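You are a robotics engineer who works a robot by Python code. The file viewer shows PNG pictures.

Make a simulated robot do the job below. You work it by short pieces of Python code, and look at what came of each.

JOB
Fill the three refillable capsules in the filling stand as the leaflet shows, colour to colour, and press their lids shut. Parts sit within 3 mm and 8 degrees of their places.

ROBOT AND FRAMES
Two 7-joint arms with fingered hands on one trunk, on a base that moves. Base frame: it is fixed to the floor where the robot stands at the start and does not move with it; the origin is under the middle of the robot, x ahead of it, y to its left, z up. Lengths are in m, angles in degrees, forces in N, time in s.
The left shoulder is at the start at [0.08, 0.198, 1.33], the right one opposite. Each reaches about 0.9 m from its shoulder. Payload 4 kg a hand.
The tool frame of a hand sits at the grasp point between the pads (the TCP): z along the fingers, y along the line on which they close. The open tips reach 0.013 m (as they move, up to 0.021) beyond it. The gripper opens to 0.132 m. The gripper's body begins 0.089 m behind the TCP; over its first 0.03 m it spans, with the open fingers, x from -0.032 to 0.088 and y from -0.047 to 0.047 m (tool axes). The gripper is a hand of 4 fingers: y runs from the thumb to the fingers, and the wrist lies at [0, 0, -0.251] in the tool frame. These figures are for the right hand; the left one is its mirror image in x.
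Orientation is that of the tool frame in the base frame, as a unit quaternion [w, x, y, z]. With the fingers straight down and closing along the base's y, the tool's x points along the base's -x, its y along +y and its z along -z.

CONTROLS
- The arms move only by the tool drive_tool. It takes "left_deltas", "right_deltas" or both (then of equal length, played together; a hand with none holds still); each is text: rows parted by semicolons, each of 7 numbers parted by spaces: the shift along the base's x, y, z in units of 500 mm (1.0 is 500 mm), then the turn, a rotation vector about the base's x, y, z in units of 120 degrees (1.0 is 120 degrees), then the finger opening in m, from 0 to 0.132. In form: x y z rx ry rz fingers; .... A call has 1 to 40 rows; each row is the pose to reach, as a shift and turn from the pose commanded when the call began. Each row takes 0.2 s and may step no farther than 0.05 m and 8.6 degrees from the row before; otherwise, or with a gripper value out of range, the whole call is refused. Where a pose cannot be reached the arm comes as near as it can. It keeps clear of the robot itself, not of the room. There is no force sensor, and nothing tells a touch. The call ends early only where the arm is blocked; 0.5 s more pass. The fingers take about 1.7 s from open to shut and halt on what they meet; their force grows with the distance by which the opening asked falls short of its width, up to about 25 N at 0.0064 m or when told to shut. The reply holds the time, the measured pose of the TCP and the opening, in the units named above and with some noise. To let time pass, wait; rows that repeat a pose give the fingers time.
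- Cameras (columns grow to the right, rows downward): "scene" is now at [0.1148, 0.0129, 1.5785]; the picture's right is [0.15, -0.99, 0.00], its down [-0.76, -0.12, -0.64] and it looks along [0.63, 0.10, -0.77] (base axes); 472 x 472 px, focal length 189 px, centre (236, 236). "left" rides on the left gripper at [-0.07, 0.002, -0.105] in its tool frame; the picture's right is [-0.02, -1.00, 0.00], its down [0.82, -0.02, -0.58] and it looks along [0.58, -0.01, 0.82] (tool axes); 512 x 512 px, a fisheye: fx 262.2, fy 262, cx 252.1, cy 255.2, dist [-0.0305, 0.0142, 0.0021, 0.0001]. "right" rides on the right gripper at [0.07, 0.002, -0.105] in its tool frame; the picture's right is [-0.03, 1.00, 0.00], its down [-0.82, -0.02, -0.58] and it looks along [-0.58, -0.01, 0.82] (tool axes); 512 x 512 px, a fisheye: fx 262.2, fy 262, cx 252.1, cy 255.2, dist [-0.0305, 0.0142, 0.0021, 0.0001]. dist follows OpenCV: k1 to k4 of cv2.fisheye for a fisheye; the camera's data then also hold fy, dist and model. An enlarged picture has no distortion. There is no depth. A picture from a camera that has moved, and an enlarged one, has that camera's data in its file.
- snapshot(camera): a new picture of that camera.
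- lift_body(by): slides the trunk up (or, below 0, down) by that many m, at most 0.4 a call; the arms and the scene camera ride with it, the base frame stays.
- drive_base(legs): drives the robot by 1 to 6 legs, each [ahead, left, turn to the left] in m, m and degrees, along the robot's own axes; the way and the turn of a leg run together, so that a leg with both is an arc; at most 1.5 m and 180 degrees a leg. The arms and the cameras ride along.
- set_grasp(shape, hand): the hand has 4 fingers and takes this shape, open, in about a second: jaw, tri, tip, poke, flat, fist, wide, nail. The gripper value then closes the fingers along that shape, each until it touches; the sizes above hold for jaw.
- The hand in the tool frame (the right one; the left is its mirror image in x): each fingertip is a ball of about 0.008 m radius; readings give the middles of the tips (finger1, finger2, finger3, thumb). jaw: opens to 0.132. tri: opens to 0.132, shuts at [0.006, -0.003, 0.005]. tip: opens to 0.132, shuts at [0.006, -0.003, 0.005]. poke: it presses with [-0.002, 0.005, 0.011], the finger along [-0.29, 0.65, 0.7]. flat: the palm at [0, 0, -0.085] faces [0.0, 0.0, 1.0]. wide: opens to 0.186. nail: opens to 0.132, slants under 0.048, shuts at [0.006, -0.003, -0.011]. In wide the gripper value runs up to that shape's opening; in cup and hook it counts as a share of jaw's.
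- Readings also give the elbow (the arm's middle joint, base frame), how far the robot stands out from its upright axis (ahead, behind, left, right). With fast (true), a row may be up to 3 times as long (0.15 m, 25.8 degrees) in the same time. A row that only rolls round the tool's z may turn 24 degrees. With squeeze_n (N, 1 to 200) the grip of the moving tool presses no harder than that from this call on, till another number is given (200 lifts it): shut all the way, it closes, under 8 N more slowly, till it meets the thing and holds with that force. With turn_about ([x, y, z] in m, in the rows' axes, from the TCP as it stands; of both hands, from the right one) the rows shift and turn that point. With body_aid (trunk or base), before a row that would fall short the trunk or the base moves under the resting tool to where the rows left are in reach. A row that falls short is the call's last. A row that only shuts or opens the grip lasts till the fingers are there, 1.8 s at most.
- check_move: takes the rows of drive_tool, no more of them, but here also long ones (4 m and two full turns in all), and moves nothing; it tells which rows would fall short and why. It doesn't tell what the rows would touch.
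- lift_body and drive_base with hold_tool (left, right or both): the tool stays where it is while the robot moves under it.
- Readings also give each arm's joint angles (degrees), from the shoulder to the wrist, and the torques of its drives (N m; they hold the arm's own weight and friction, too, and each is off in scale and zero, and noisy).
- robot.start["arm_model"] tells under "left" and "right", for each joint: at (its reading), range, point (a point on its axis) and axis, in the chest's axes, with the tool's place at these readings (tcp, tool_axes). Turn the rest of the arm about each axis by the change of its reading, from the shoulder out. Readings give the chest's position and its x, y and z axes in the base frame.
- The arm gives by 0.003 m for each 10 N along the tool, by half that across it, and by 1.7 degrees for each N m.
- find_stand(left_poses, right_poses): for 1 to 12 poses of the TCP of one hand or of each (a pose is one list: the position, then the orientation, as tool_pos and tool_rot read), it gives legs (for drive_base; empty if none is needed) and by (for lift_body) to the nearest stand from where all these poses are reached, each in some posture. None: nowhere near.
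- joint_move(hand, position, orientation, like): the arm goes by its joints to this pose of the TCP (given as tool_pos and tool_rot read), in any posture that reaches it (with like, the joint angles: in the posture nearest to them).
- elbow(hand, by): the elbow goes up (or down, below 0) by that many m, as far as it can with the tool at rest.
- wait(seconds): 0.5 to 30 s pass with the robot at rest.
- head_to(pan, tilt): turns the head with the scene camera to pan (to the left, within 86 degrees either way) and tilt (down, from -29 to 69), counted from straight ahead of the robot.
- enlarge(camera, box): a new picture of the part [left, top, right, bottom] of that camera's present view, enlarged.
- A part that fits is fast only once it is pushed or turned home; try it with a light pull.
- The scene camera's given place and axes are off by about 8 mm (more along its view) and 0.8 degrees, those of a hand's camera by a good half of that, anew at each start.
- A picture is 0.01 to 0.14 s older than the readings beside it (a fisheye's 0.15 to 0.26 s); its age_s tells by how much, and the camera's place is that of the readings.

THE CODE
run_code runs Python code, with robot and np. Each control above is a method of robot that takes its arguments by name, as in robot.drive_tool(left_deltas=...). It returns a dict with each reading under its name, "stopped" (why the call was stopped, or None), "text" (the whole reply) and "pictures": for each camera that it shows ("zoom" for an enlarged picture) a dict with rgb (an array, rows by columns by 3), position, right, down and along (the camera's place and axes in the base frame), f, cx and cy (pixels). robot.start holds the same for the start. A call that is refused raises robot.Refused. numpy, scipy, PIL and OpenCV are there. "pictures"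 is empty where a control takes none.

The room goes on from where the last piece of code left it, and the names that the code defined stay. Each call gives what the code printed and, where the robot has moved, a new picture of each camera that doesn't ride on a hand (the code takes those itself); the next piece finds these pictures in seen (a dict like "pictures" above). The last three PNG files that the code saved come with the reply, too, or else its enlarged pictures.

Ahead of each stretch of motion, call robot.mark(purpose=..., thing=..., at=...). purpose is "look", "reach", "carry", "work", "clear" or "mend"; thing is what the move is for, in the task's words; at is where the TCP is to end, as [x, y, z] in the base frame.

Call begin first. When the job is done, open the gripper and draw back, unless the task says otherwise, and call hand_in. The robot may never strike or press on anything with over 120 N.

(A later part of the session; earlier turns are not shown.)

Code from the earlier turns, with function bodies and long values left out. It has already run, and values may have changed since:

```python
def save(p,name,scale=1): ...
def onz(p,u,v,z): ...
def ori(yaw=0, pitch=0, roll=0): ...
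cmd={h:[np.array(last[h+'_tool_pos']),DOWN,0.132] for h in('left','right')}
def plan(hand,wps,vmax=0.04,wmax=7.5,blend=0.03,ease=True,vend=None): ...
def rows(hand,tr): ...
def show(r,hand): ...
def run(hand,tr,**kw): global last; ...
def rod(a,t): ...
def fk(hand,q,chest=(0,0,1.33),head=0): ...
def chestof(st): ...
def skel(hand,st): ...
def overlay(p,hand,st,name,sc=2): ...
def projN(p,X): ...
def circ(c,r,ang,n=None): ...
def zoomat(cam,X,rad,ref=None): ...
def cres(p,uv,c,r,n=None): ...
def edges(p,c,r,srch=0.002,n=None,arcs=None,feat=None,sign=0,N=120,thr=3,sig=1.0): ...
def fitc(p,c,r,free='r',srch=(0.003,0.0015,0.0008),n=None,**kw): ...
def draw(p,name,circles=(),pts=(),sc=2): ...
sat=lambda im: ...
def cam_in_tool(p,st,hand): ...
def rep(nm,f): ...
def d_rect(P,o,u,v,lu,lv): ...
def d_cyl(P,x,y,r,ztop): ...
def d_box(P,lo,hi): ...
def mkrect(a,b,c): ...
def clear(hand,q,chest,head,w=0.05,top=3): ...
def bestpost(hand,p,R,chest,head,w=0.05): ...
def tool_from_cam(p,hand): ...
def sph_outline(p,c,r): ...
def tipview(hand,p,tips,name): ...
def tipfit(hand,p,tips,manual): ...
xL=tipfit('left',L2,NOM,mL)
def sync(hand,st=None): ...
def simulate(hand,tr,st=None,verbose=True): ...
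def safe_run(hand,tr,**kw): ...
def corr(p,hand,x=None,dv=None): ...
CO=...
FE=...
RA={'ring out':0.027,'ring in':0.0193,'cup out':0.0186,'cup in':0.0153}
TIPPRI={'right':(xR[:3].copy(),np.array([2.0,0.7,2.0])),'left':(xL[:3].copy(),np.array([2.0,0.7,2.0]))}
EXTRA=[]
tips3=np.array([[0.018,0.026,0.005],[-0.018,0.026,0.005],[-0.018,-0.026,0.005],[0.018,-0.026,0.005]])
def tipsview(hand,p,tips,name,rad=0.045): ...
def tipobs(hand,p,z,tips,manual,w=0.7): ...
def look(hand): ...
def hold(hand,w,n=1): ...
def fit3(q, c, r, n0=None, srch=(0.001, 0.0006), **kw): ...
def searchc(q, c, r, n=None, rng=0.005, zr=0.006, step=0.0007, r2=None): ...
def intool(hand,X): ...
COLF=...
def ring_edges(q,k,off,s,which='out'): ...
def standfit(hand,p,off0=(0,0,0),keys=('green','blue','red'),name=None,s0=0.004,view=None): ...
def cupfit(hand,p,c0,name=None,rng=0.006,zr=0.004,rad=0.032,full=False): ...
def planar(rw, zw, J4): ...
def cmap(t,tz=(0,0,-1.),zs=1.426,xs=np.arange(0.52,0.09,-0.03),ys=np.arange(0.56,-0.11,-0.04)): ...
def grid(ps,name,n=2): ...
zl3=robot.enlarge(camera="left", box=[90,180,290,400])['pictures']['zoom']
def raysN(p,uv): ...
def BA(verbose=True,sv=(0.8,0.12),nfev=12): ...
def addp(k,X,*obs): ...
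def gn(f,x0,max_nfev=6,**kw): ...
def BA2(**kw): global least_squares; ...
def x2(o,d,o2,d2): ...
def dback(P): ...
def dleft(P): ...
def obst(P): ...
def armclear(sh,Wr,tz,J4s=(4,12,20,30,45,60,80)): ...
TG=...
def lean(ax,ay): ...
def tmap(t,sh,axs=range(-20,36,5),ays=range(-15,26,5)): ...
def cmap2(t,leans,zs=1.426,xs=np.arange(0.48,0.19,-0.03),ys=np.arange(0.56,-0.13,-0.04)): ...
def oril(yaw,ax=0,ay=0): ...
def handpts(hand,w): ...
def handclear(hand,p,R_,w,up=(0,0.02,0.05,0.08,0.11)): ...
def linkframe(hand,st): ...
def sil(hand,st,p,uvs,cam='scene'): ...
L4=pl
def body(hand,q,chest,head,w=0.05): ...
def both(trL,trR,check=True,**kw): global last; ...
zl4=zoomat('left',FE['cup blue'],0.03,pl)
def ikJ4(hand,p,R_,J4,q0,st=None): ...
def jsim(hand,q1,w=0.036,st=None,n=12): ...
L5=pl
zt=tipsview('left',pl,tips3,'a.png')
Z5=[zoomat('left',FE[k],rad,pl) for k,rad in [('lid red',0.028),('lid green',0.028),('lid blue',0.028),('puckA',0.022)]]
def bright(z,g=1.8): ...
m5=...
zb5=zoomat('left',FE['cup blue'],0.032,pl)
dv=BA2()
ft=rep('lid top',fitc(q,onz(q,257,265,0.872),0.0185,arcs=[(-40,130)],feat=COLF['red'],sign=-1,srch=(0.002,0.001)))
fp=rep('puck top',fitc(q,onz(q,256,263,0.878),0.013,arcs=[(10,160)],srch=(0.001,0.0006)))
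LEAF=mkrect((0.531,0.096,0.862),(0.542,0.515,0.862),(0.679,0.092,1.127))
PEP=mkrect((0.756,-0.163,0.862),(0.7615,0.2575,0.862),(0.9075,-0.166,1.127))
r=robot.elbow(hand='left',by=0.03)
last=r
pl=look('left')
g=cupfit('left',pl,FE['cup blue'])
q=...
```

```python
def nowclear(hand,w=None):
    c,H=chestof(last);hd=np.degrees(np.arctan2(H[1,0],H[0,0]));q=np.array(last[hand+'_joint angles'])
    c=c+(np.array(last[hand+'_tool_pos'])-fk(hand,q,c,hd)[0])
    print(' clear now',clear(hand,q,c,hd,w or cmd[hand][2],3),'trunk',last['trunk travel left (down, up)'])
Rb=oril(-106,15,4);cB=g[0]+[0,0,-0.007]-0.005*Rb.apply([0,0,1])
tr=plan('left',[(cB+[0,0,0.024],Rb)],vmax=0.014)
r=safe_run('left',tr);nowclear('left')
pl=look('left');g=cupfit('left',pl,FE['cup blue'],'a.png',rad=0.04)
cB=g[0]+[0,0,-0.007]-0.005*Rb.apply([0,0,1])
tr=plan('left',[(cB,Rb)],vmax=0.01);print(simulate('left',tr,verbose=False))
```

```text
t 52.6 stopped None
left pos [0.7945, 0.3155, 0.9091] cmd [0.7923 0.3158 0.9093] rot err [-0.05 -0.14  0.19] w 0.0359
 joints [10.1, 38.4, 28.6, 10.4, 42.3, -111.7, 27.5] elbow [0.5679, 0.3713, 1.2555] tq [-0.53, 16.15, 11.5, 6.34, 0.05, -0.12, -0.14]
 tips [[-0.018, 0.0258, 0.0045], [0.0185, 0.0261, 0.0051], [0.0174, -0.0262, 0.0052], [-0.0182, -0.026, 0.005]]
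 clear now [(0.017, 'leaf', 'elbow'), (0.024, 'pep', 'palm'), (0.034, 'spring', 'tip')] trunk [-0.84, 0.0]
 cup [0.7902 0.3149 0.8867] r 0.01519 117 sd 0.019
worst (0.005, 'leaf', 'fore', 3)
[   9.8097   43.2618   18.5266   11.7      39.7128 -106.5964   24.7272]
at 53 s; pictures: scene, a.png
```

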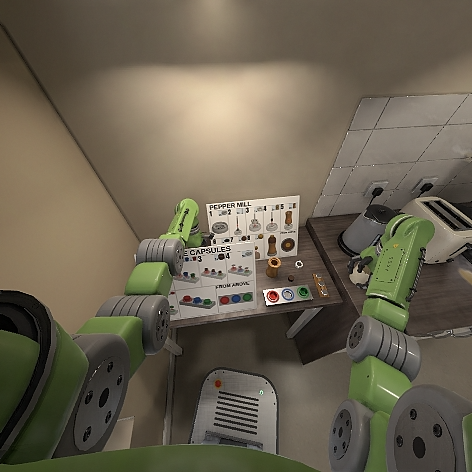

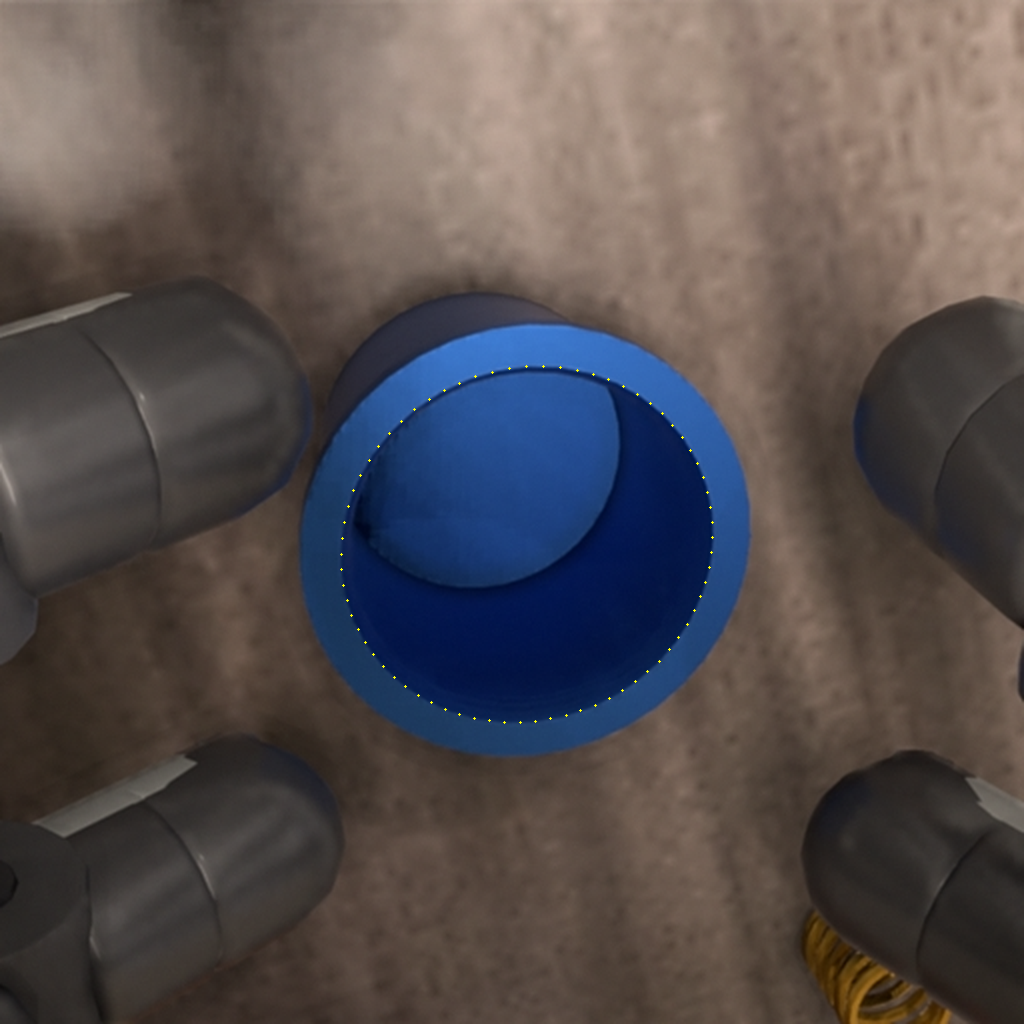

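```python
Rb=oril(-106,16.5,4);cB=g[0]+[0,0,-0.007]-0.005*Rb.apply([0,0,1])
tr=plan('left',[(cB,Rb)],vmax=0.01);print(simulate('left',tr,verbose=False))
r=safe_run('left',tr);nowclear('left')
pl=look('left');g=cupfit('left',pl,FE['cup blue'],'a.png',rad=0.04);e=intool('left',g[0]+[0,0,-0.007]);print(e)
if np.linalg.norm(e-[0,0,0.005])<0.003:
    r=run('left',hold('left',0.028)+hold('left',0.0135),squeeze_n=8)
    pl=look('left');zz=zoomat('left',cmd['left'][0],0.04,pl);save(zz,'b.png',2)
```

```text
worst (0.008, 'leaf', 'elbow', 3)
[   9.8855   49.2527   10.6333   11.7538   39.633  -106.1198   24.2818]
t 54.7 stopped None
left pos [0.7922, 0.3142, 0.8841] cmd [0.7916 0.3152 0.8844] rot err [ 0.26 -0.04 -0.23] w 0.0359
 joints [9.9, 46.7, 15.8, 10.7, 40.4, -108.0, 25.2] elbow [0.5808, 0.3692, 1.2499] tq [-0.5, 16.9, 10.83, 5.85, 0.12, -0.27, -0.1]
 tips [[-0.018, 0.0258, 0.0045], [0.0185, 0.0261, 0.0051], [0.0174, -0.0262, 0.0052], [-0.0182, -0.026, 0.005]]
 clear now [(0.003, 'leaf', 'elbow'), (0.012, 'pep', 'cam'), (0.027, 'spring', 'finger')] trunk [-0.828, 0.012]
 cup [0.7904 0.315  0.8897] r 0.01519 120 sd 0.024
[ 0.0003 -0.0006  0.003 ]
t 56.6 stopped None
left pos [0.792, 0.3141, 0.8839] cmd [0.7917 0.3147 0.8855] rot err [-0.2   0.02 -0.05] w 0.0128
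 joints [9.9, 46.8, 15.7, 10.7, 40.3, -108.0, 25.2] elbow [0.5808, 0.3692, 1.2499] tq [-0.27, 17.13, 11.13, 5.77, 0.11, -0.24, -0.11]
 tips [[-0.0179, 0.0092, 0.0033], [0.018, 0.009, 0.0029], [0.0184, -0.0092, 0.0017], [-0.0186, -0.0093, 0.0031]]
at 57 s; pictures: scene, a.png, b.png
```

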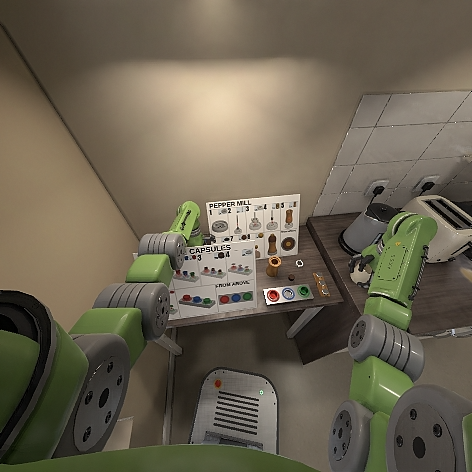

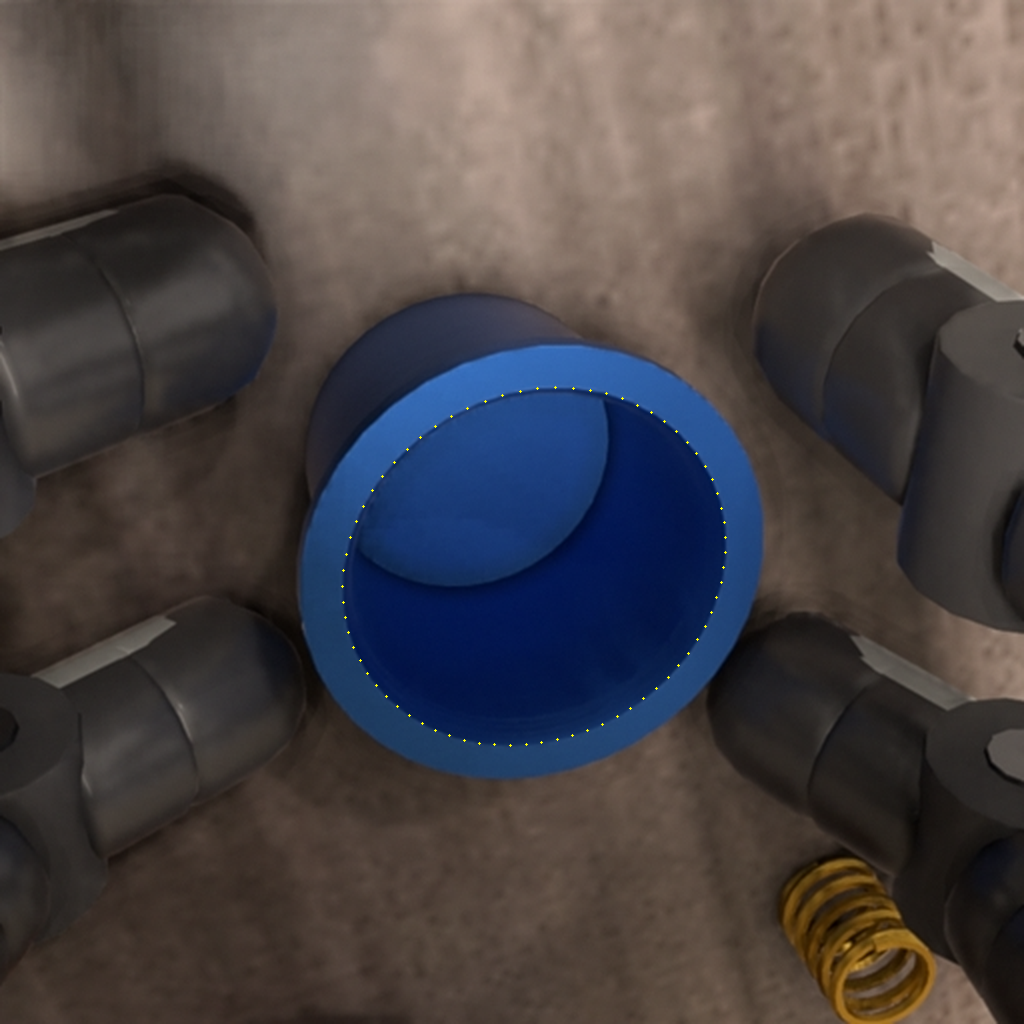

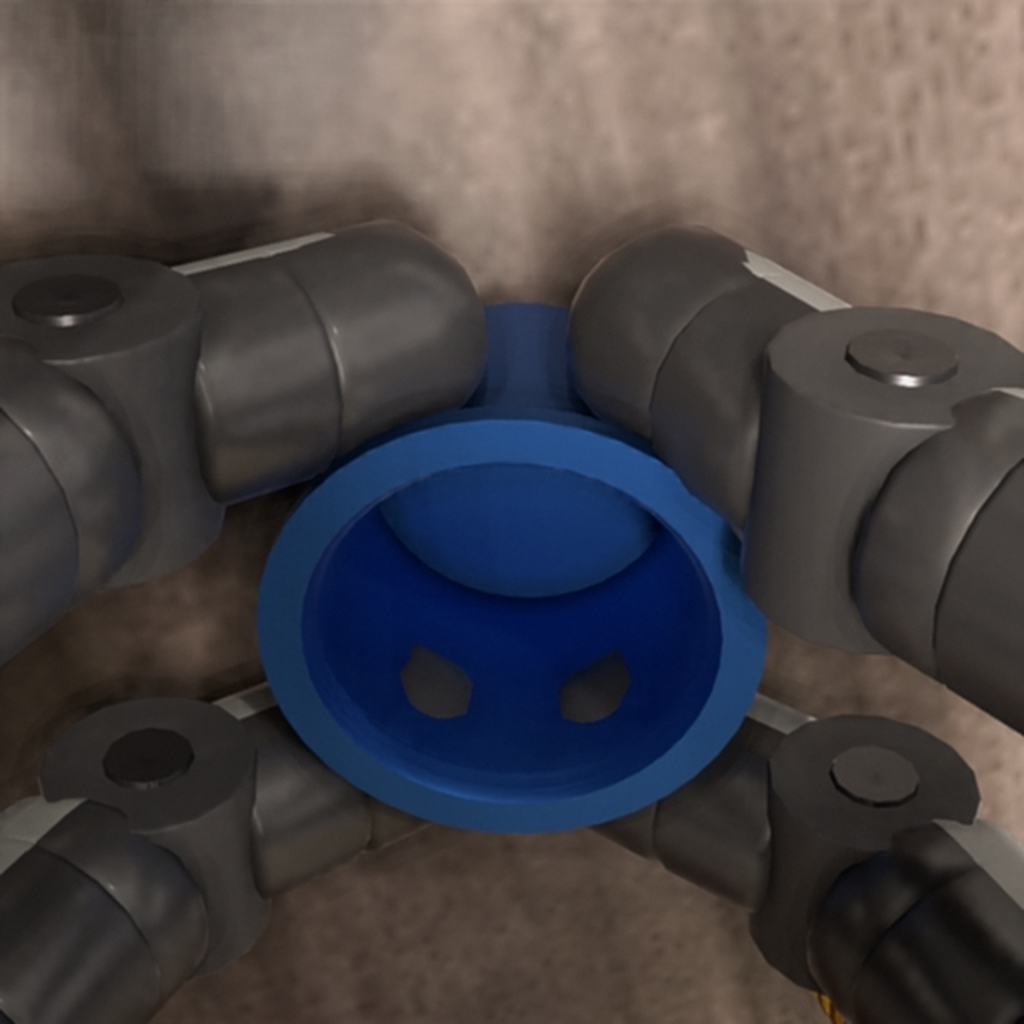

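```python
def heldclear(hand,tr,r=0.02,drop=0.012):
    P=np.array([p+R_.apply([0,0,drop]) for p,R_,w in tr]);o=obst(P)
    return sorted((round(float((d-r).min()),3),k,int(np.argmin(d))) for k,d in o.items())[:2]
p0=cmd['left'][0].copy();RV=ori(-100)
tr=plan('left',[(p0+[-0.003,0.002,0.07],oril(-106,12,4)),((0.78,0.29,1.05),oril(-103,3,2)),((0.765,0.05,1.075),RV),((0.68,-0.015,1.06),RV),((0.565,-0.04,1.02),RV),((0.562,-0.0426,0.932),RV)],vmax=0.04,blend=0.04)
q=simulate('left',tr);print(heldclear('left',tr));print(robot.check_move(left_deltas=rows('left',tr))['text'])
```

```text
0 [0.7906 0.3152 0.9041] [  10.   38.   29.   10.   43. -113.   28.] 0.0 0.0 [(0.012, 'leaf', 'elbow'), (0.023, 'pep', 'palm')]
1 [0.7889 0.3153 0.9417] [  10.   28.   46.   11.   46. -120.   33.] 0.0 0.0 [(0.018, 'pep', 'finger'), (0.031, 'leaf', 'fore')]
2 [0.7863 0.3098 0.9786] [   9.   20.   59.   12.   49. -125.   38.] 0.0 0.0 [(0.014, 'pep', 'finger'), (0.054, 'leaf', 'fore')]
3 [0.7831 0.2998 1.0148] [   7.   15.   69.   13.   50. -128.   43.] 0.0 0.0 [(0.024, 'pep', 'finger'), (0.058, 'leaf', 'palm')]
4 [0.7802 0.282  1.042 ] [   4.   11.   76.   14.   49. -129.   48.] 0.0 0.0 [(0.04, 'pep', 'finger'), (0.044, 'leaf', 'finger')]
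5 [0.7776 0.2514 1.054 ] [   1.   13.   77.   12.   49. -130.   52.] 0.0 0.0 [(0.038, 'leaf', 'finger'), (0.041, 'pep', 'finger')]
6 [0.7752 0.2138 1.0579] [  -4.   16.   75.   11.   48. -129.   56.] 0.0 0.0 [(0.017, 'pgusset', 'tip'), (0.035, 'leaf', 'finger')]
7 [0.7729 0.1763 1.0618] [  -8.   20.   71.   10.   47. -127.   59.] 0.0 0.0 [(0.016, 'pgusset', 'tip'), (0.032, 'leaf', 'finger')]
8 [0.7706 0.1388 1.0657] [ -12.   25.   67.    8.   45. -125.   62.] 0.0 0.0 [(0.019, 'pgusset', 'tip'), (0.029, 'leaf', 'finger')]
9 [0.7682 0.1013 1.0697] [ -15.   31.   61.    7.   44. -123.   65.] 0.0 0.0 [(0.026, 'leaf', 'finger'), (0.052, 'pgusset', 'tip')]
10 [0.7628 0.0655 1.0725] [ -19.   37.   54.    6.   42. -121.   68.] 0.0 0.0 [(0.026, 'leaf', 'finger'), (0.063, 'pep', 'finger')]
11 [0.7451 0.0363 1.0713] [ -22.   39.   52.    6.   41. -120.   71.] 0.0 0.0 [(0.024, 'leaf', 'finger'), (0.078, 'pep', 'finger')]
12 [0.7165 0.0129 1.0664] [ -26.   37.   55.    5.   41. -120.   74.] 0.0 0.0 [(0.039, 'leaf', 'finger'), (0.081, 'body', 'tip')]
13 [ 0.6859 -0.0073  1.0601] [ -29.   34.   58.    5.   41. -120.   78.] 0.0 0.0 [(0.06, 'leaf', 'block'), (0.075, 'body', 'tip')]
14 [ 0.6529 -0.0206  1.0505] [ -33.   29.   62.    6.   41. -119.   81.] 0.0 0.0 [(0.065, 'body', 'tip'), (0.067, 'leaf', 'block')]
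15 [ 0.6181 -0.0285  1.0385] [ -36.   23.   67.    6.   40. -119.   84.] 0.0 0.0 [(0.054, 'body', 'tip'), (0.083, 'leaf', 'block')]
16 [ 0.5854 -0.0356  1.0245] [ -40.   18.   71.    7.   40. -118.   87.] 0.0 0.0 [(0.056, 'body', 'tip'), (0.103, 'leaf', 'block')]
17 [ 0.567  -0.04    0.9998] [ -42.   15.   70.    9.   38. -115.   87.] 0.0 0.0 [(0.055, 'body', 'finger'), (0.109, 'leaf', 'block')]
18 [ 0.5631 -0.0417  0.9641] [ -42.   15.   64.   10.   35. -109.   85.] 0.0 0.0 [(0.038, 'body', 'finger'), (0.102, 'leaf', 'block')]
19 [ 0.5623 -0.0423  0.9414] [ -42.   16.   60.   11.   33. -106.   83.] 0.0 0.0 [(0.026, 'body', 'finger'), (0.096, 'leaf', 'block')]
20 [ 0.562  -0.0426  0.932 ] [ -42.   16.   59.   11.   33. -104.   82.] 0.0 0.0 [(0.025, 'body', 'finger'), (0.094, 'leaf', 'block')]
worst (0.012, 'leaf', 'elbow', 0)
[(-0.004, 'pgusset', 7), (0.036, 'pep', 0)]
every row is in reach
left fingertips at the last pose, as now bent (base frame): [[0.569, -0.062, 0.928], [0.575, -0.026, 0.928], [0.558, -0.023, 0.929], [0.55, -0.059, 0.928]]
at 57 s; pictures: scene
```

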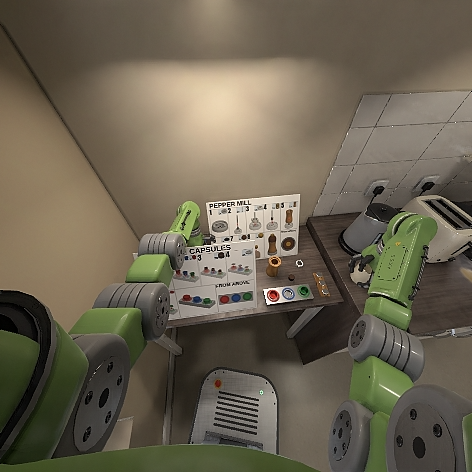

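```python
def tricloud(a,b,c,n=14):
    a,b,c=map(np.array,(a,b,c));return np.array([a+(b-a)*i/n+(c-a)*j/n for i in range(n+1) for j in range(n+1-i)])
from scipy.spatial import cKDTree
GUS=cKDTree(np.vstack([tricloud((0.72,0.43,0.862),(0.655,0.43,1.07),(0.545,0.43,0.862)),tricloud((0.715,0.178,0.862),(0.65,0.178,1.07),(0.54,0.178,0.862)),tricloud((0.945,0.172,0.862),(0.88,0.172,1.07),(0.77,0.172,0.862))]))
def obst(P):
    return {'leaf':d_rect(P,*LEAF)-0.002,'pep':d_rect(P,*PEP)-0.002,'back':dback(P),'lwall':dleft(P),
     'shaft':np.minimum(d_cyl(P,0.9155,0.377,0.004,1.015),d_cyl(P,0.9155,0.377,0.014,0.885)),'body':d_cyl(P,0.673,-0.013,0.026,0.972),'counter':d_box(P,(0.34,-2,0),(1,-0.283,0.91)),
     'dome':d_cyl(P,0.8373,0.398,0.027,0.898),'mbase':d_cyl(P,0.824,0.567,0.033,0.885),'kettle':d_cyl(P,0.76,-0.44,0.09,1.14),'mug':d_cyl(P,0.57,-0.37,0.045,1.02),
     'spring':d_cyl(P,0.769,0.385,0.007,0.885),'gold':d_cyl(P,0.656,0.60,0.013,0.882),'gusset':GUS.query(P)[0]-0.004}
tr=plan('left',[(p0+[-0.007,0.005,0.08],oril(-106,12,4)),((0.778,0.30,1.055),oril(-103,3,2)),((0.772,0.045,1.075),RV),((0.68,-0.015,1.06),RV),((0.565,-0.04,1.02),RV),((0.562,-0.0426,0.932),RV)],vmax=0.04,blend=0.04)
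q=simulate('left',tr,verbose=False);print(heldclear('left',tr))
robot.mark(purpose="carry",thing="blue capsule cup",at=[0.562,-0.0426,0.90])
r=safe_run('left',tr)
pl=look('left');print('cam tcp',cmd['left'][0]);save(pl,'a.png',2)
off=standfit('left',pl,keys=('blue','green','red'),name='c.png',view='L6')
g=cupfit('left',pl,cmd['left'][0]+[0,0,0.006],'b.png',full=True);print(intool('left',g[0]))
print('bottom',g[0]-0.027*g[2],'target',FE['ring blue']+off)
```

```text
worst (0.012, 'leaf', 'elbow', 0)
[(0.036, 'pep', 0), (0.042, 'body', 15)]
t 62.0 stopped None
left pos [0.5629, -0.0416, 0.9315] cmd [ 0.562  -0.0426  0.932 ] rot err [-0.46  0.37 -0.39] w 0.0121
 joints [-41.6, 15.0, 59.3, 13.1, 33.7, -105.3, 81.9] elbow [0.407, 0.2236, 1.2347] tq [-0.08, 13.7, 11.98, 6.68, 0.05, -0.05, -0.13]
 tips [[-0.0182, 0.0141, 0.0047], [0.0183, 0.0134, 0.0046], [0.0182, -0.0138, 0.005], [-0.0182, -0.0143, 0.0048]]
cam tcp [ 0.5617 -0.04    0.9319]
 stand off [0.0002 0.0013 0.0011] [('blue', 'out', 40), ('blue', 'in', 25), ('green', 'out', 180), ('red', 'out', 30), ('red', 'in', 13)] inl 0.98 sd 0.085
  fit3 [ 0.5624 -0.0393  0.9363] tilt [1.63 1.46] 120 / 120 sd 0.061
[ 0.0007  0.0005 -0.0044]
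bottom [ 0.5616 -0.04    0.9093] target [ 0.562  -0.0413  0.8877]
at 62 s; pictures: scene, a.png, c.png, b.png
```

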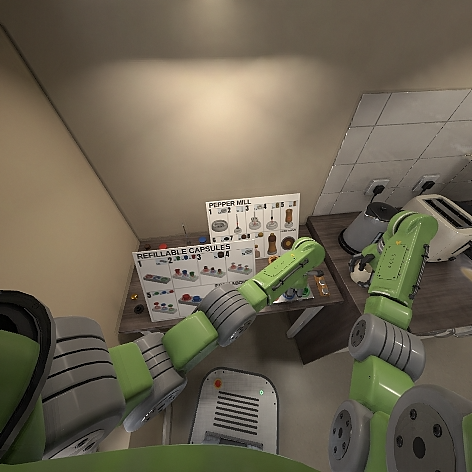

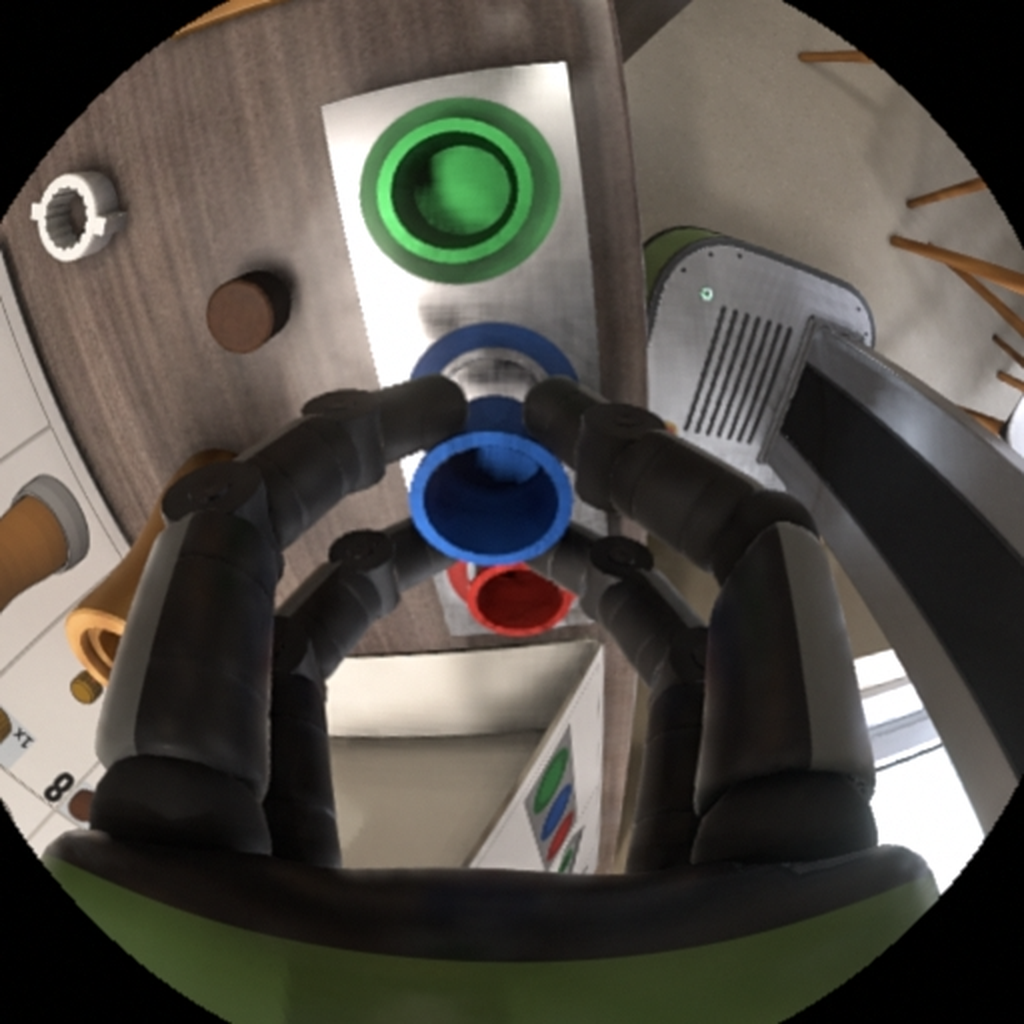

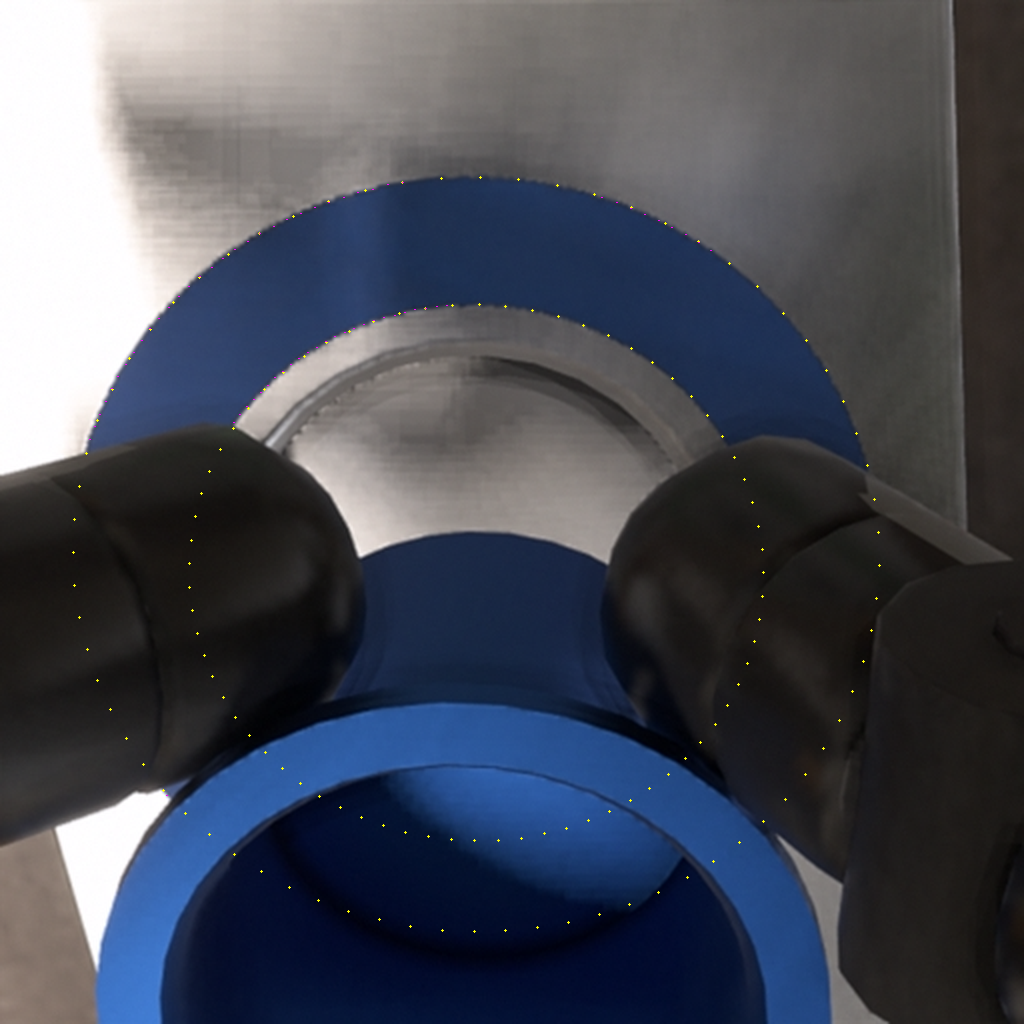

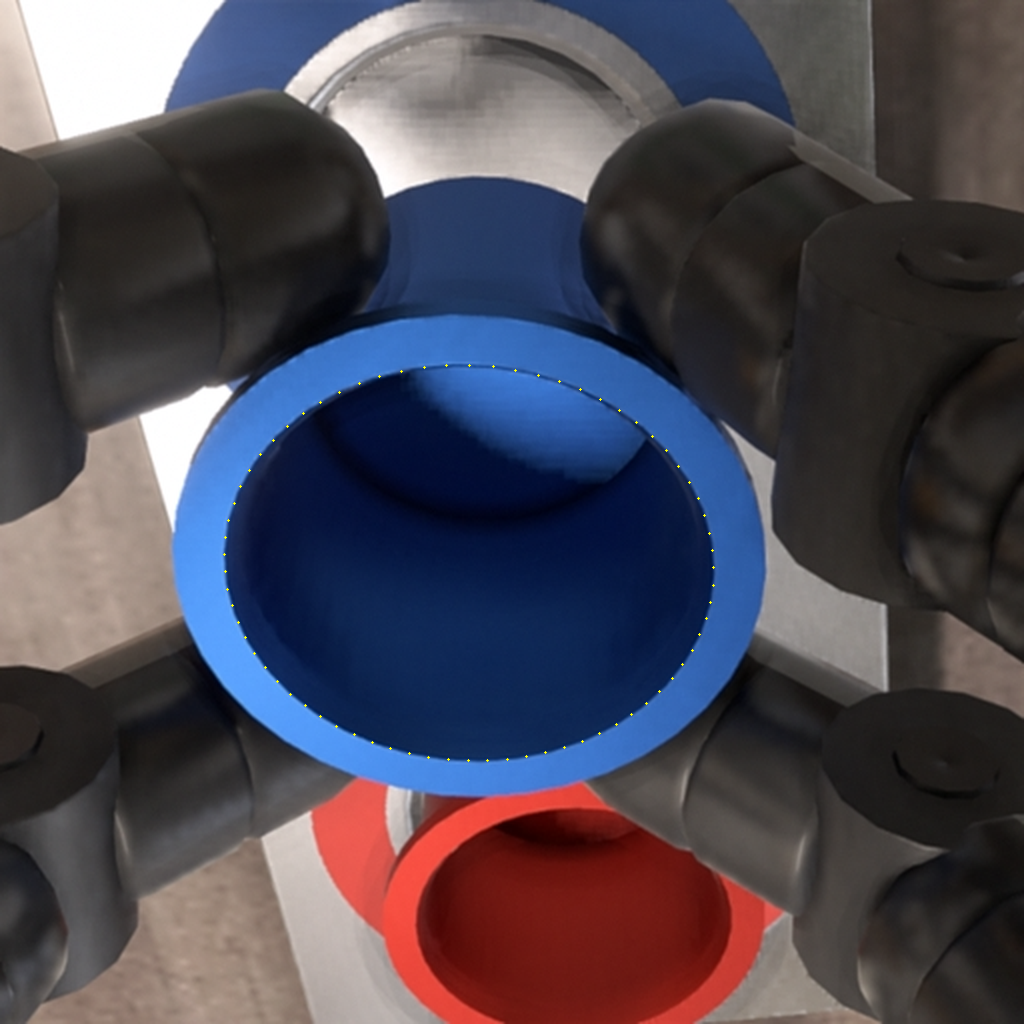

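```python
gg=cupfit('left',pl,FE['ring green']+off+[0,0,0.016],full=True);print('green cup rel ring',gg[0]-FE['ring green']-off)
zp7=zoomat('left',[0.638,-0.088,0.875],0.022,pl);q=corr(zp7,'left');c=searchc(q,[0.638,-0.087,0.878],0.0127,zr=0);fp=rep('puckC',fitc(q,c,0.0127,srch=(0.001,0.0006)));FE['puckC']=fp[0]-off*[1,1,0]
T=FE['ring blue']+off;b=g[0]-0.023*g[2]
p0=cmd['left'][0].copy();tg=p0[:2]+(T-b)[:2]
tr=plan('left',[(np.r_[tg,T[2]+0.027],RV),(np.r_[tg,T[2]+0.0142],RV)],vmax=0.009,blend=0.005)
r=safe_run('left',tr)
pl=look('left');print('cam tcp',cmd['left'][0])
off=standfit('left',pl,off0=off,keys=('blue','green'),view='L7')
g=cupfit('left',pl,cmd['left'][0]+[0,0,0.005],'b.png',full=True,rad=0.04);print(intool('left',g[0]))
print('bottom',g[0]-0.027*g[2],'target',FE['ring blue']+off)
def armclear(sh,Wr,tz,J4s=(4,12,20,30,45,60,80)):
    d=Wr-sh;rw=np.hypot(d[0],d[1]);u=np.r_[d[:2]/rw,0];best=None
    for J4 in J4s:
        s=planar(rw,d[2],J4)
        if s is None: continue
        fd=u*np.cos(s[5])+np.array([0,0,np.sin(s[5])])
        if np.degrees(np.arccos(fd@tz))>116: continue
        P3,P4,P5=[sh+u*v[0]+[0,0,v[1]] for v in s[2:5]]
        P=np.vstack([np.linspace(P3,P4,3),np.linspace(P4,P5,6),np.linspace(P5,Wr,20),Wr]);r=np.r_[[0.056]*3,np.linspace(0.054,0.046,6),[0.046,0.044],[0.040]*18,0.053]
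        c=min((d_rect(P,*LEAF)-r).min()-0.002,(d_rect(P,*PEP)-r).min()-0.002,(dleft(P)-r).min(),(dback(P)-r).min())
        if best is None or c>best[0]: best=(c,J4,s[0],s[1])
    return best
TG['puckA']=(0.7875,0.4815,0.8775)
for zs in (1.431,1.419):
  for J4 in (4,8,12):
    out=[]
    for ax in range(10,22,2):
        tz=lean(ax,0);b=armclear(np.array([0.2985,0.409,zs]),np.array(TG['puckA'])+[0.005*np.sin(np.radians(ax)),0,0]-0.251*tz,tz,J4s=(J4,))
        out.append('%d:%s'%(ax,'%.0f(J3 %.0f)'%(b[0]*1000,b[3]) if b else '-'))
    print(zs,J4,out)
```

```text
fit3 [ 0.5606 -0.1068  0.903 ] tilt [0.68 0.36] 120 / 120 sd 0.013
green cup rel ring [-0.0001  0.0001  0.0152]
puckC [ 0.6385 -0.0858  0.878 ] r 0.01286 112 sd 0.076
t 63.5 stopped None
left pos [0.5634, -0.0432, 0.9027] cmd [ 0.562  -0.0414  0.9019] rot err [ 0.24 -0.1   0.02] w 0.0119
 joints [-42.0, 18.2, 52.5, 12.7, 30.6, -100.3, 80.6] elbow [0.4091, 0.2155, 1.223] tq [-0.32, 14.76, 11.86, 6.88, -0.12, 0.11, -0.13]
 tips [[-0.0182, 0.0141, 0.0047], [0.0183, 0.0134, 0.0046], [0.0182, -0.0138, 0.005], [-0.018, -0.0134, 0.0053]]
cam tcp [ 0.5637 -0.0431  0.9028]
 stand off [ 0.001   0.0002 -0.0006] [('blue', 'out', 27), ('green', 'out', 159)] inl 0.99 sd 0.052
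  fit3 [ 0.5628 -0.0421  0.9107] tilt [-2.45  1.32] 118 / 120 sd 0.049
[ 0.0009 -0.0011 -0.0079]
bottom [ 0.5639 -0.0427  0.8837] target [ 0.5629 -0.0424  0.8859]
1.431 4 ['10:3(J3 33)', '12:8(J3 26)', '14:15(J3 17)', '16:-', '18:-', '20:-']
1.431 8 ['10:-1(J3 32)', '12:4(J3 25)', '14:10(J3 16)', '16:24(J3 -3)', '18:-', '20:-']
1.431 12 ['10:-5(J3 30)', '12:-0(J3 24)', '14:5(J3 15)', '16:16(J3 0)', '18:-', '20:-']
1.419 4 ['10:-2(J3 37)', '12:3(J3 31)', '14:8(J3 23)', '16:17(J3 12)', '18:-', '20:-']
1.419 8 ['10:-6(J3 36)', '12:-2(J3 30)', '14:3(J3 23)', '16:10(J3 12)', '18:-', '20:-']
1.419 12 ['10:-10(J3 34)', '12:-6(J3 28)', '14:-1(J3 21)', '16:5(J3 12)', '18:-', '20:-']
at 63 s; pictures: scene, b.png
```

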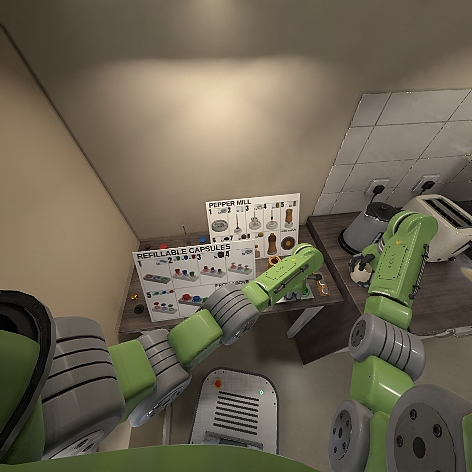

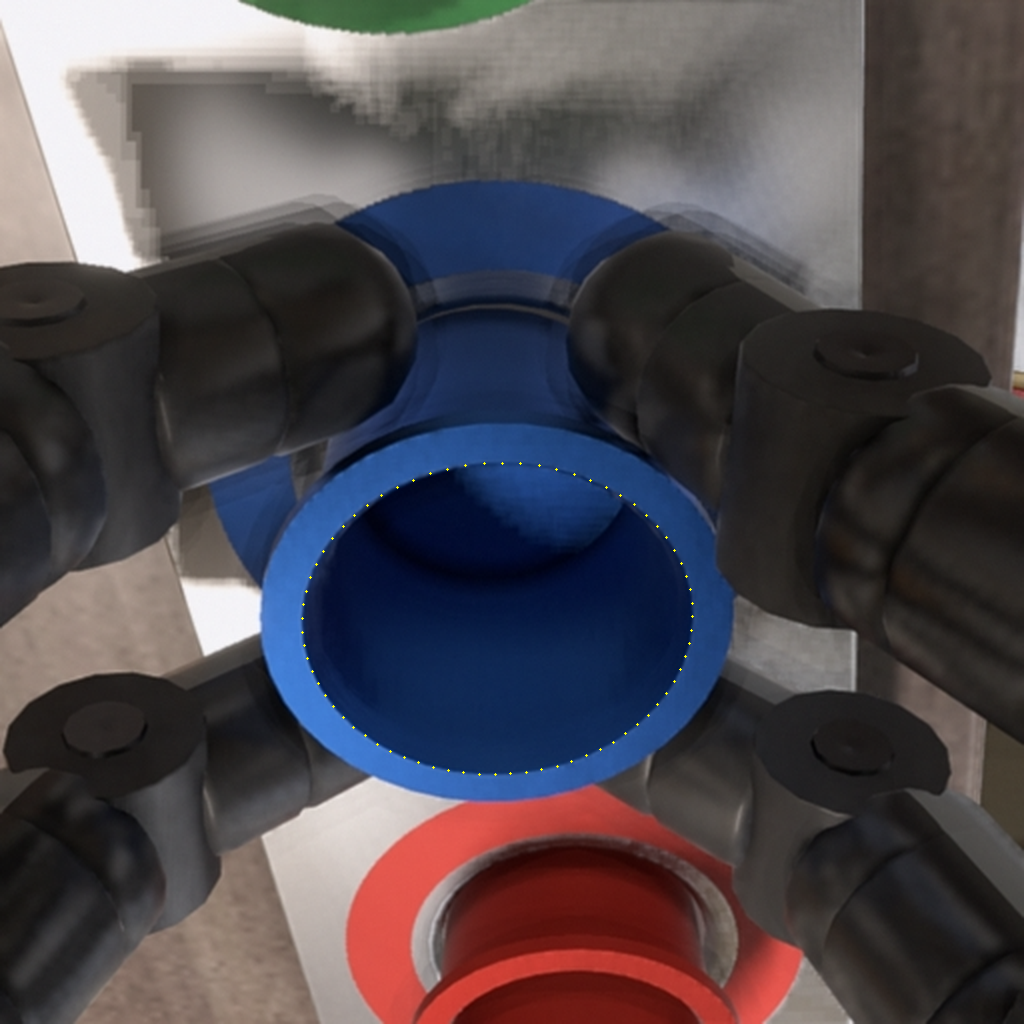

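```python
p0=cmd['left'][0].copy();p1=p0+[-0.001,0.0003,-0.0022]
r=run('left',[(p0+[-0.001,0.0003,0],RV,0.0135),(p1,RV,0.0135),(p1,RV,0.0135),(p1,RV,0.036)])
pl=look('left');print('cam tcp',cmd['left'][0])
off=standfit('left',pl,off0=off,keys=('blue','green'))
g=cupfit('left',pl,FE['ring blue']+off+[0,0,0.017],'b.png',full=True,rad=0.04);print('rel ring',g[0]-FE['ring blue']-off)
```

```text
t 65.3 stopped None
left pos [0.5626, -0.0434, 0.8994] cmd [ 0.5627 -0.0428  0.9006] rot err [-0.25 -0.06  0.51] w 0.0328
 joints [-41.9, 17.7, 52.6, 12.9, 30.7, -99.7, 80.7] elbow [0.411, 0.2186, 1.2221] tq [-0.18, 13.95, 11.55, 6.9, -0.04, 0.08, -0.16]
 tips [[-0.0175, 0.0189, 0.003], [0.0178, 0.0208, 0.0029], [0.0186, -0.0201, 0.0039], [-0.0183, -0.0223, 0.0041]]
cam tcp [ 0.5615 -0.0419  0.8991]
 stand off [-0.0001  0.0013 -0.0013] [('blue', 'out', 66), ('blue', 'in', 22), ('green', 'out', 155)] inl 0.99 sd 0.062
  fit3 [ 0.5618 -0.0408  0.9007] tilt [0.2  0.14] 119 / 120 sd 0.076
rel ring [0.     0.0005 0.0154]
at 65 s; pictures: scene, b.png
```

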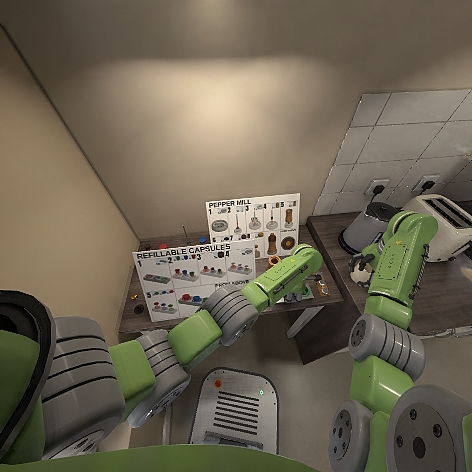

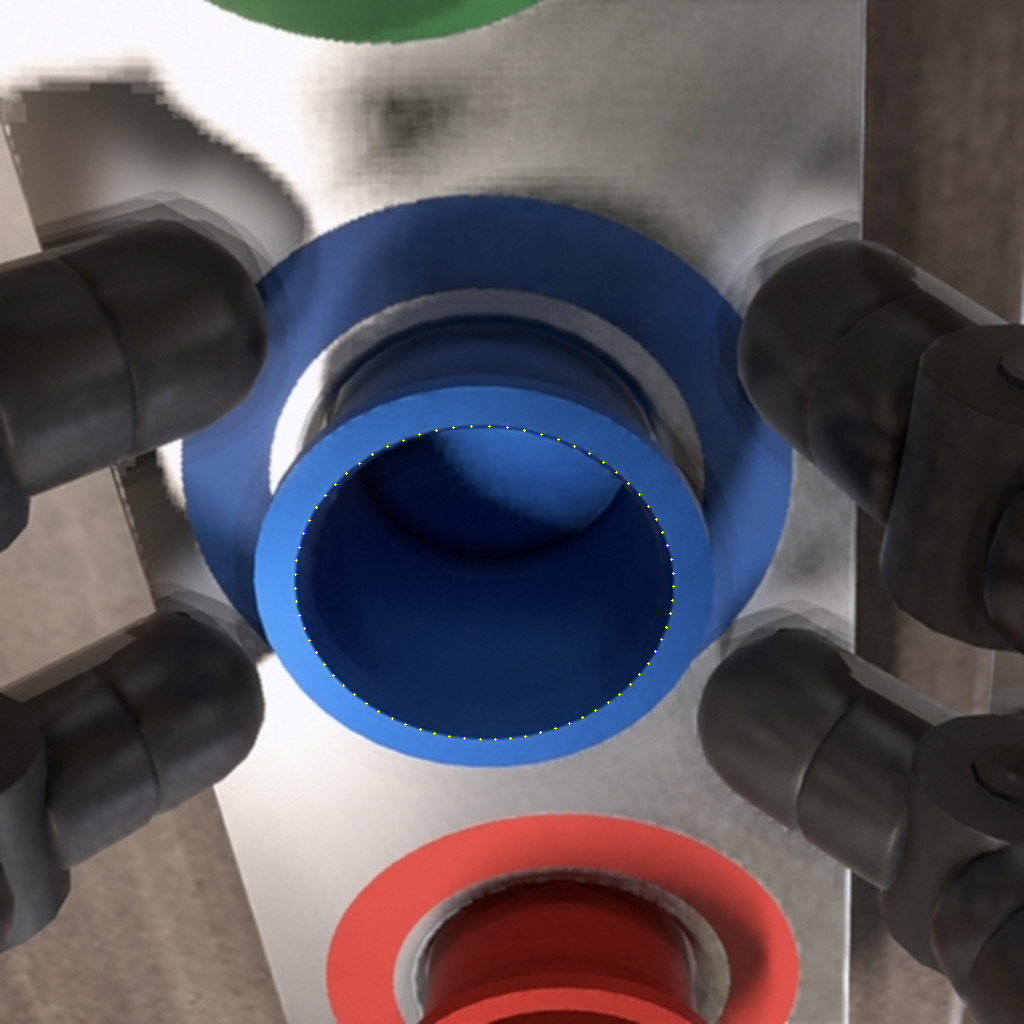

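```python
gg=cupfit('left',pl,FE['ring red']+off+[0,0,0.016],full=True);print('red cup rel ring',gg[0]-FE['ring red']-off)
_obst0=obst
STANDON=[True]
def obst(P):
    o=_obst0(P)
    if STANDON[0]:
        o['stand']=d_box(P,(0.528,-0.143,0.86),(0.596,0.058,0.887))
        o['cups']=np.min([d_cyl(P,*FE['ring '+k][:2],0.0185,0.902) for k in('red','green','blue')],0)
        o['gring']=d_cyl(P,0.705,-0.154,0.022,0.877)
    return o
def body(hand,q,chest,head,w=0.05):
    p,Rm,pts=fk(hand,q,chest,head);S=[]
    def seg(a,b,r,n,nm):
        for s,rr in zip(np.linspace(0,1,n),np.broadcast_to(r,n)): S.append((a+(b-a)*s,rr,nm))
    seg(pts[2],pts[3],0.056,4,'upper');seg(pts[3],pts[4],np.linspace(0.054,0.046,6),6,'elbow');seg(pts[4],pts[5],np.r_[0.046,0.044,[0.04]*18],20,'fore');S.append((pts[5],0.053,'wrist'))
    P0,r,nm=handpts(hand,w)
    return S+[(p+Rm@a,b,c) for a,b,c in zip(P0,r,nm)]
for yaw in range(50,150,10): print(yaw,handclear('right',[0.6385,-0.086,0.879],ori(yaw),0.02))
RA_=oril(-95,14,0)
p0=cmd['left'][0].copy()
trL=plan('left',[(p0+[0,0,0.06],RV,0.036),((0.60,-0.02,1.04),RV,0.03),((0.77,0.04,1.08),RV,0.02),((0.782,0.33,1.085),ori(-97),0.02),((0.785,0.47,1.05),oril(-95,6,0),0.02),((0.7875,0.4815,0.95),RA_,0.02)],vmax=0.045,blend=0.04)
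q=simulate('left',trL,verbose=False);print(len(trL),q.round(0))
```

```text
fit3 [0.5635 0.0251 0.9007] tilt [ 0.18 -0.03] 118 / 120 sd 0.046
red cup rel ring [0.0005 0.0007 0.0154]
50 [(-2, 'stand', 'finger'), (12, 'body', 'block')]
60 [(-2, 'stand', 'finger'), (11, 'body', 'block')]
70 [(-2, 'stand', 'finger'), (10, 'cups', 'finger')]
80 [(0, 'stand', 'finger'), (8, 'cups', 'finger')]
90 [(2, 'stand', 'finger'), (9, 'cups', 'finger')]
100 [(0, 'stand', 'finger'), (10, 'body', 'finger')]
110 [(-2, 'stand', 'finger'), (1, 'body', 'finger')]
120 [(-6, 'body', 'finger'), (-2, 'stand', 'finger')]
130 [(-10, 'body', 'finger'), (-2, 'stand', 'finger')]
140 [(-10, 'body', 'finger'), (0, 'stand', 'finger')]
worst (0.01, 'cups', 'tip', 0)
22 [  26.   29.   44.   13.   42. -125.   31.]
at 65 s; pictures: 227_zoom.png
```

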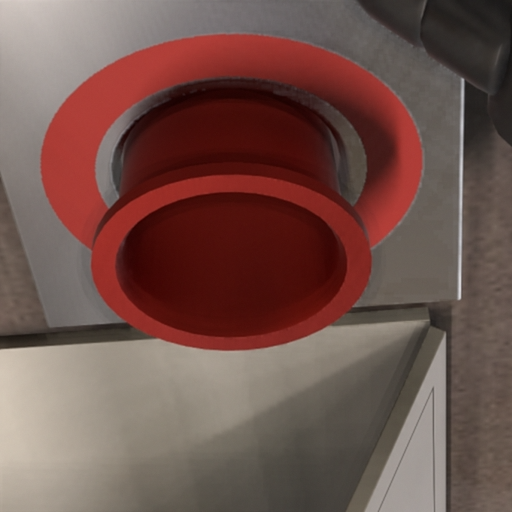

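```python
RC=oril(90,3,0)
print(handclear('right',[0.6385,-0.086,0.879],RC,0.018))
trR=hold('right',0.036,10)+plan('right',[((0.63,-0.13,0.99),ori(90),0.02),((0.6385,-0.087,0.93),RC,0.018)],vmax=0.03)
simulate('right',trR,verbose=False);print(len(trR))
trL=[(p,R_,max(w-0.002,0.018) if i>3 else w) for i,(p,R_,w) in enumerate(trL)]
robot.mark(purpose="reach",thing="coffee pucks",at=[0.6385,-0.086,0.879])
r=both(trL,trR);nowclear('left')
pl=look('left');pr=look('right');save(pl,'a.png',2);save(pr,'b.png',2)
```

```text
[(4, 'stand', 'finger'), (11, 'cups', 'finger')]
worst (0.019, 'body', 'finger', 20)
21
t 70.8 stopped None
left pos [0.7904, 0.4809, 0.9496] cmd [0.7875 0.4815 0.95  ] rot err [ 0.01 -0.09 -0.23] w 0.0182
 joints [25.1, 29.5, 48.9, 5.8, 39.6, -121.1, 28.5] elbow [0.5475, 0.4416, 1.264] tq [-0.02, 15.53, 11.59, 6.68, -0.08, -0.14, -0.15]
 tips [[-0.0176, 0.0152, 0.0052], [0.0178, 0.0173, 0.0053], [0.018, -0.0172, 0.0052], [-0.0187, -0.0169, 0.0045]]
t 70.8 stopped None
right pos [0.6367, -0.0845, 0.9303] cmd [ 0.6385 -0.087   0.93  ] rot err [ 0.   -0.41  0.  ] w 0.0172
 joints [-3.7, 6.6, 47.8, 44.6, 134.5, 126.7, -58.8] elbow [0.3488, -0.0106, 1.1708] tq [-0.01, 20.42, 9.76, 4.29, -0.21, -0.02, 0.29]
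 tips [[0.0188, 0.0171, 0.0054], [-0.0188, 0.0175, 0.0054], [-0.0179, -0.0172, 0.0055], [0.0187, -0.0174, 0.0061]]
 clear now [(0.041, 'leaf', 'fore'), (0.054, 'dome', 'tip'), (0.059, 'mbase', 'tip')] trunk [-0.816, 0.024]
at 71 s; pictures: scene, a.png, b.png
```

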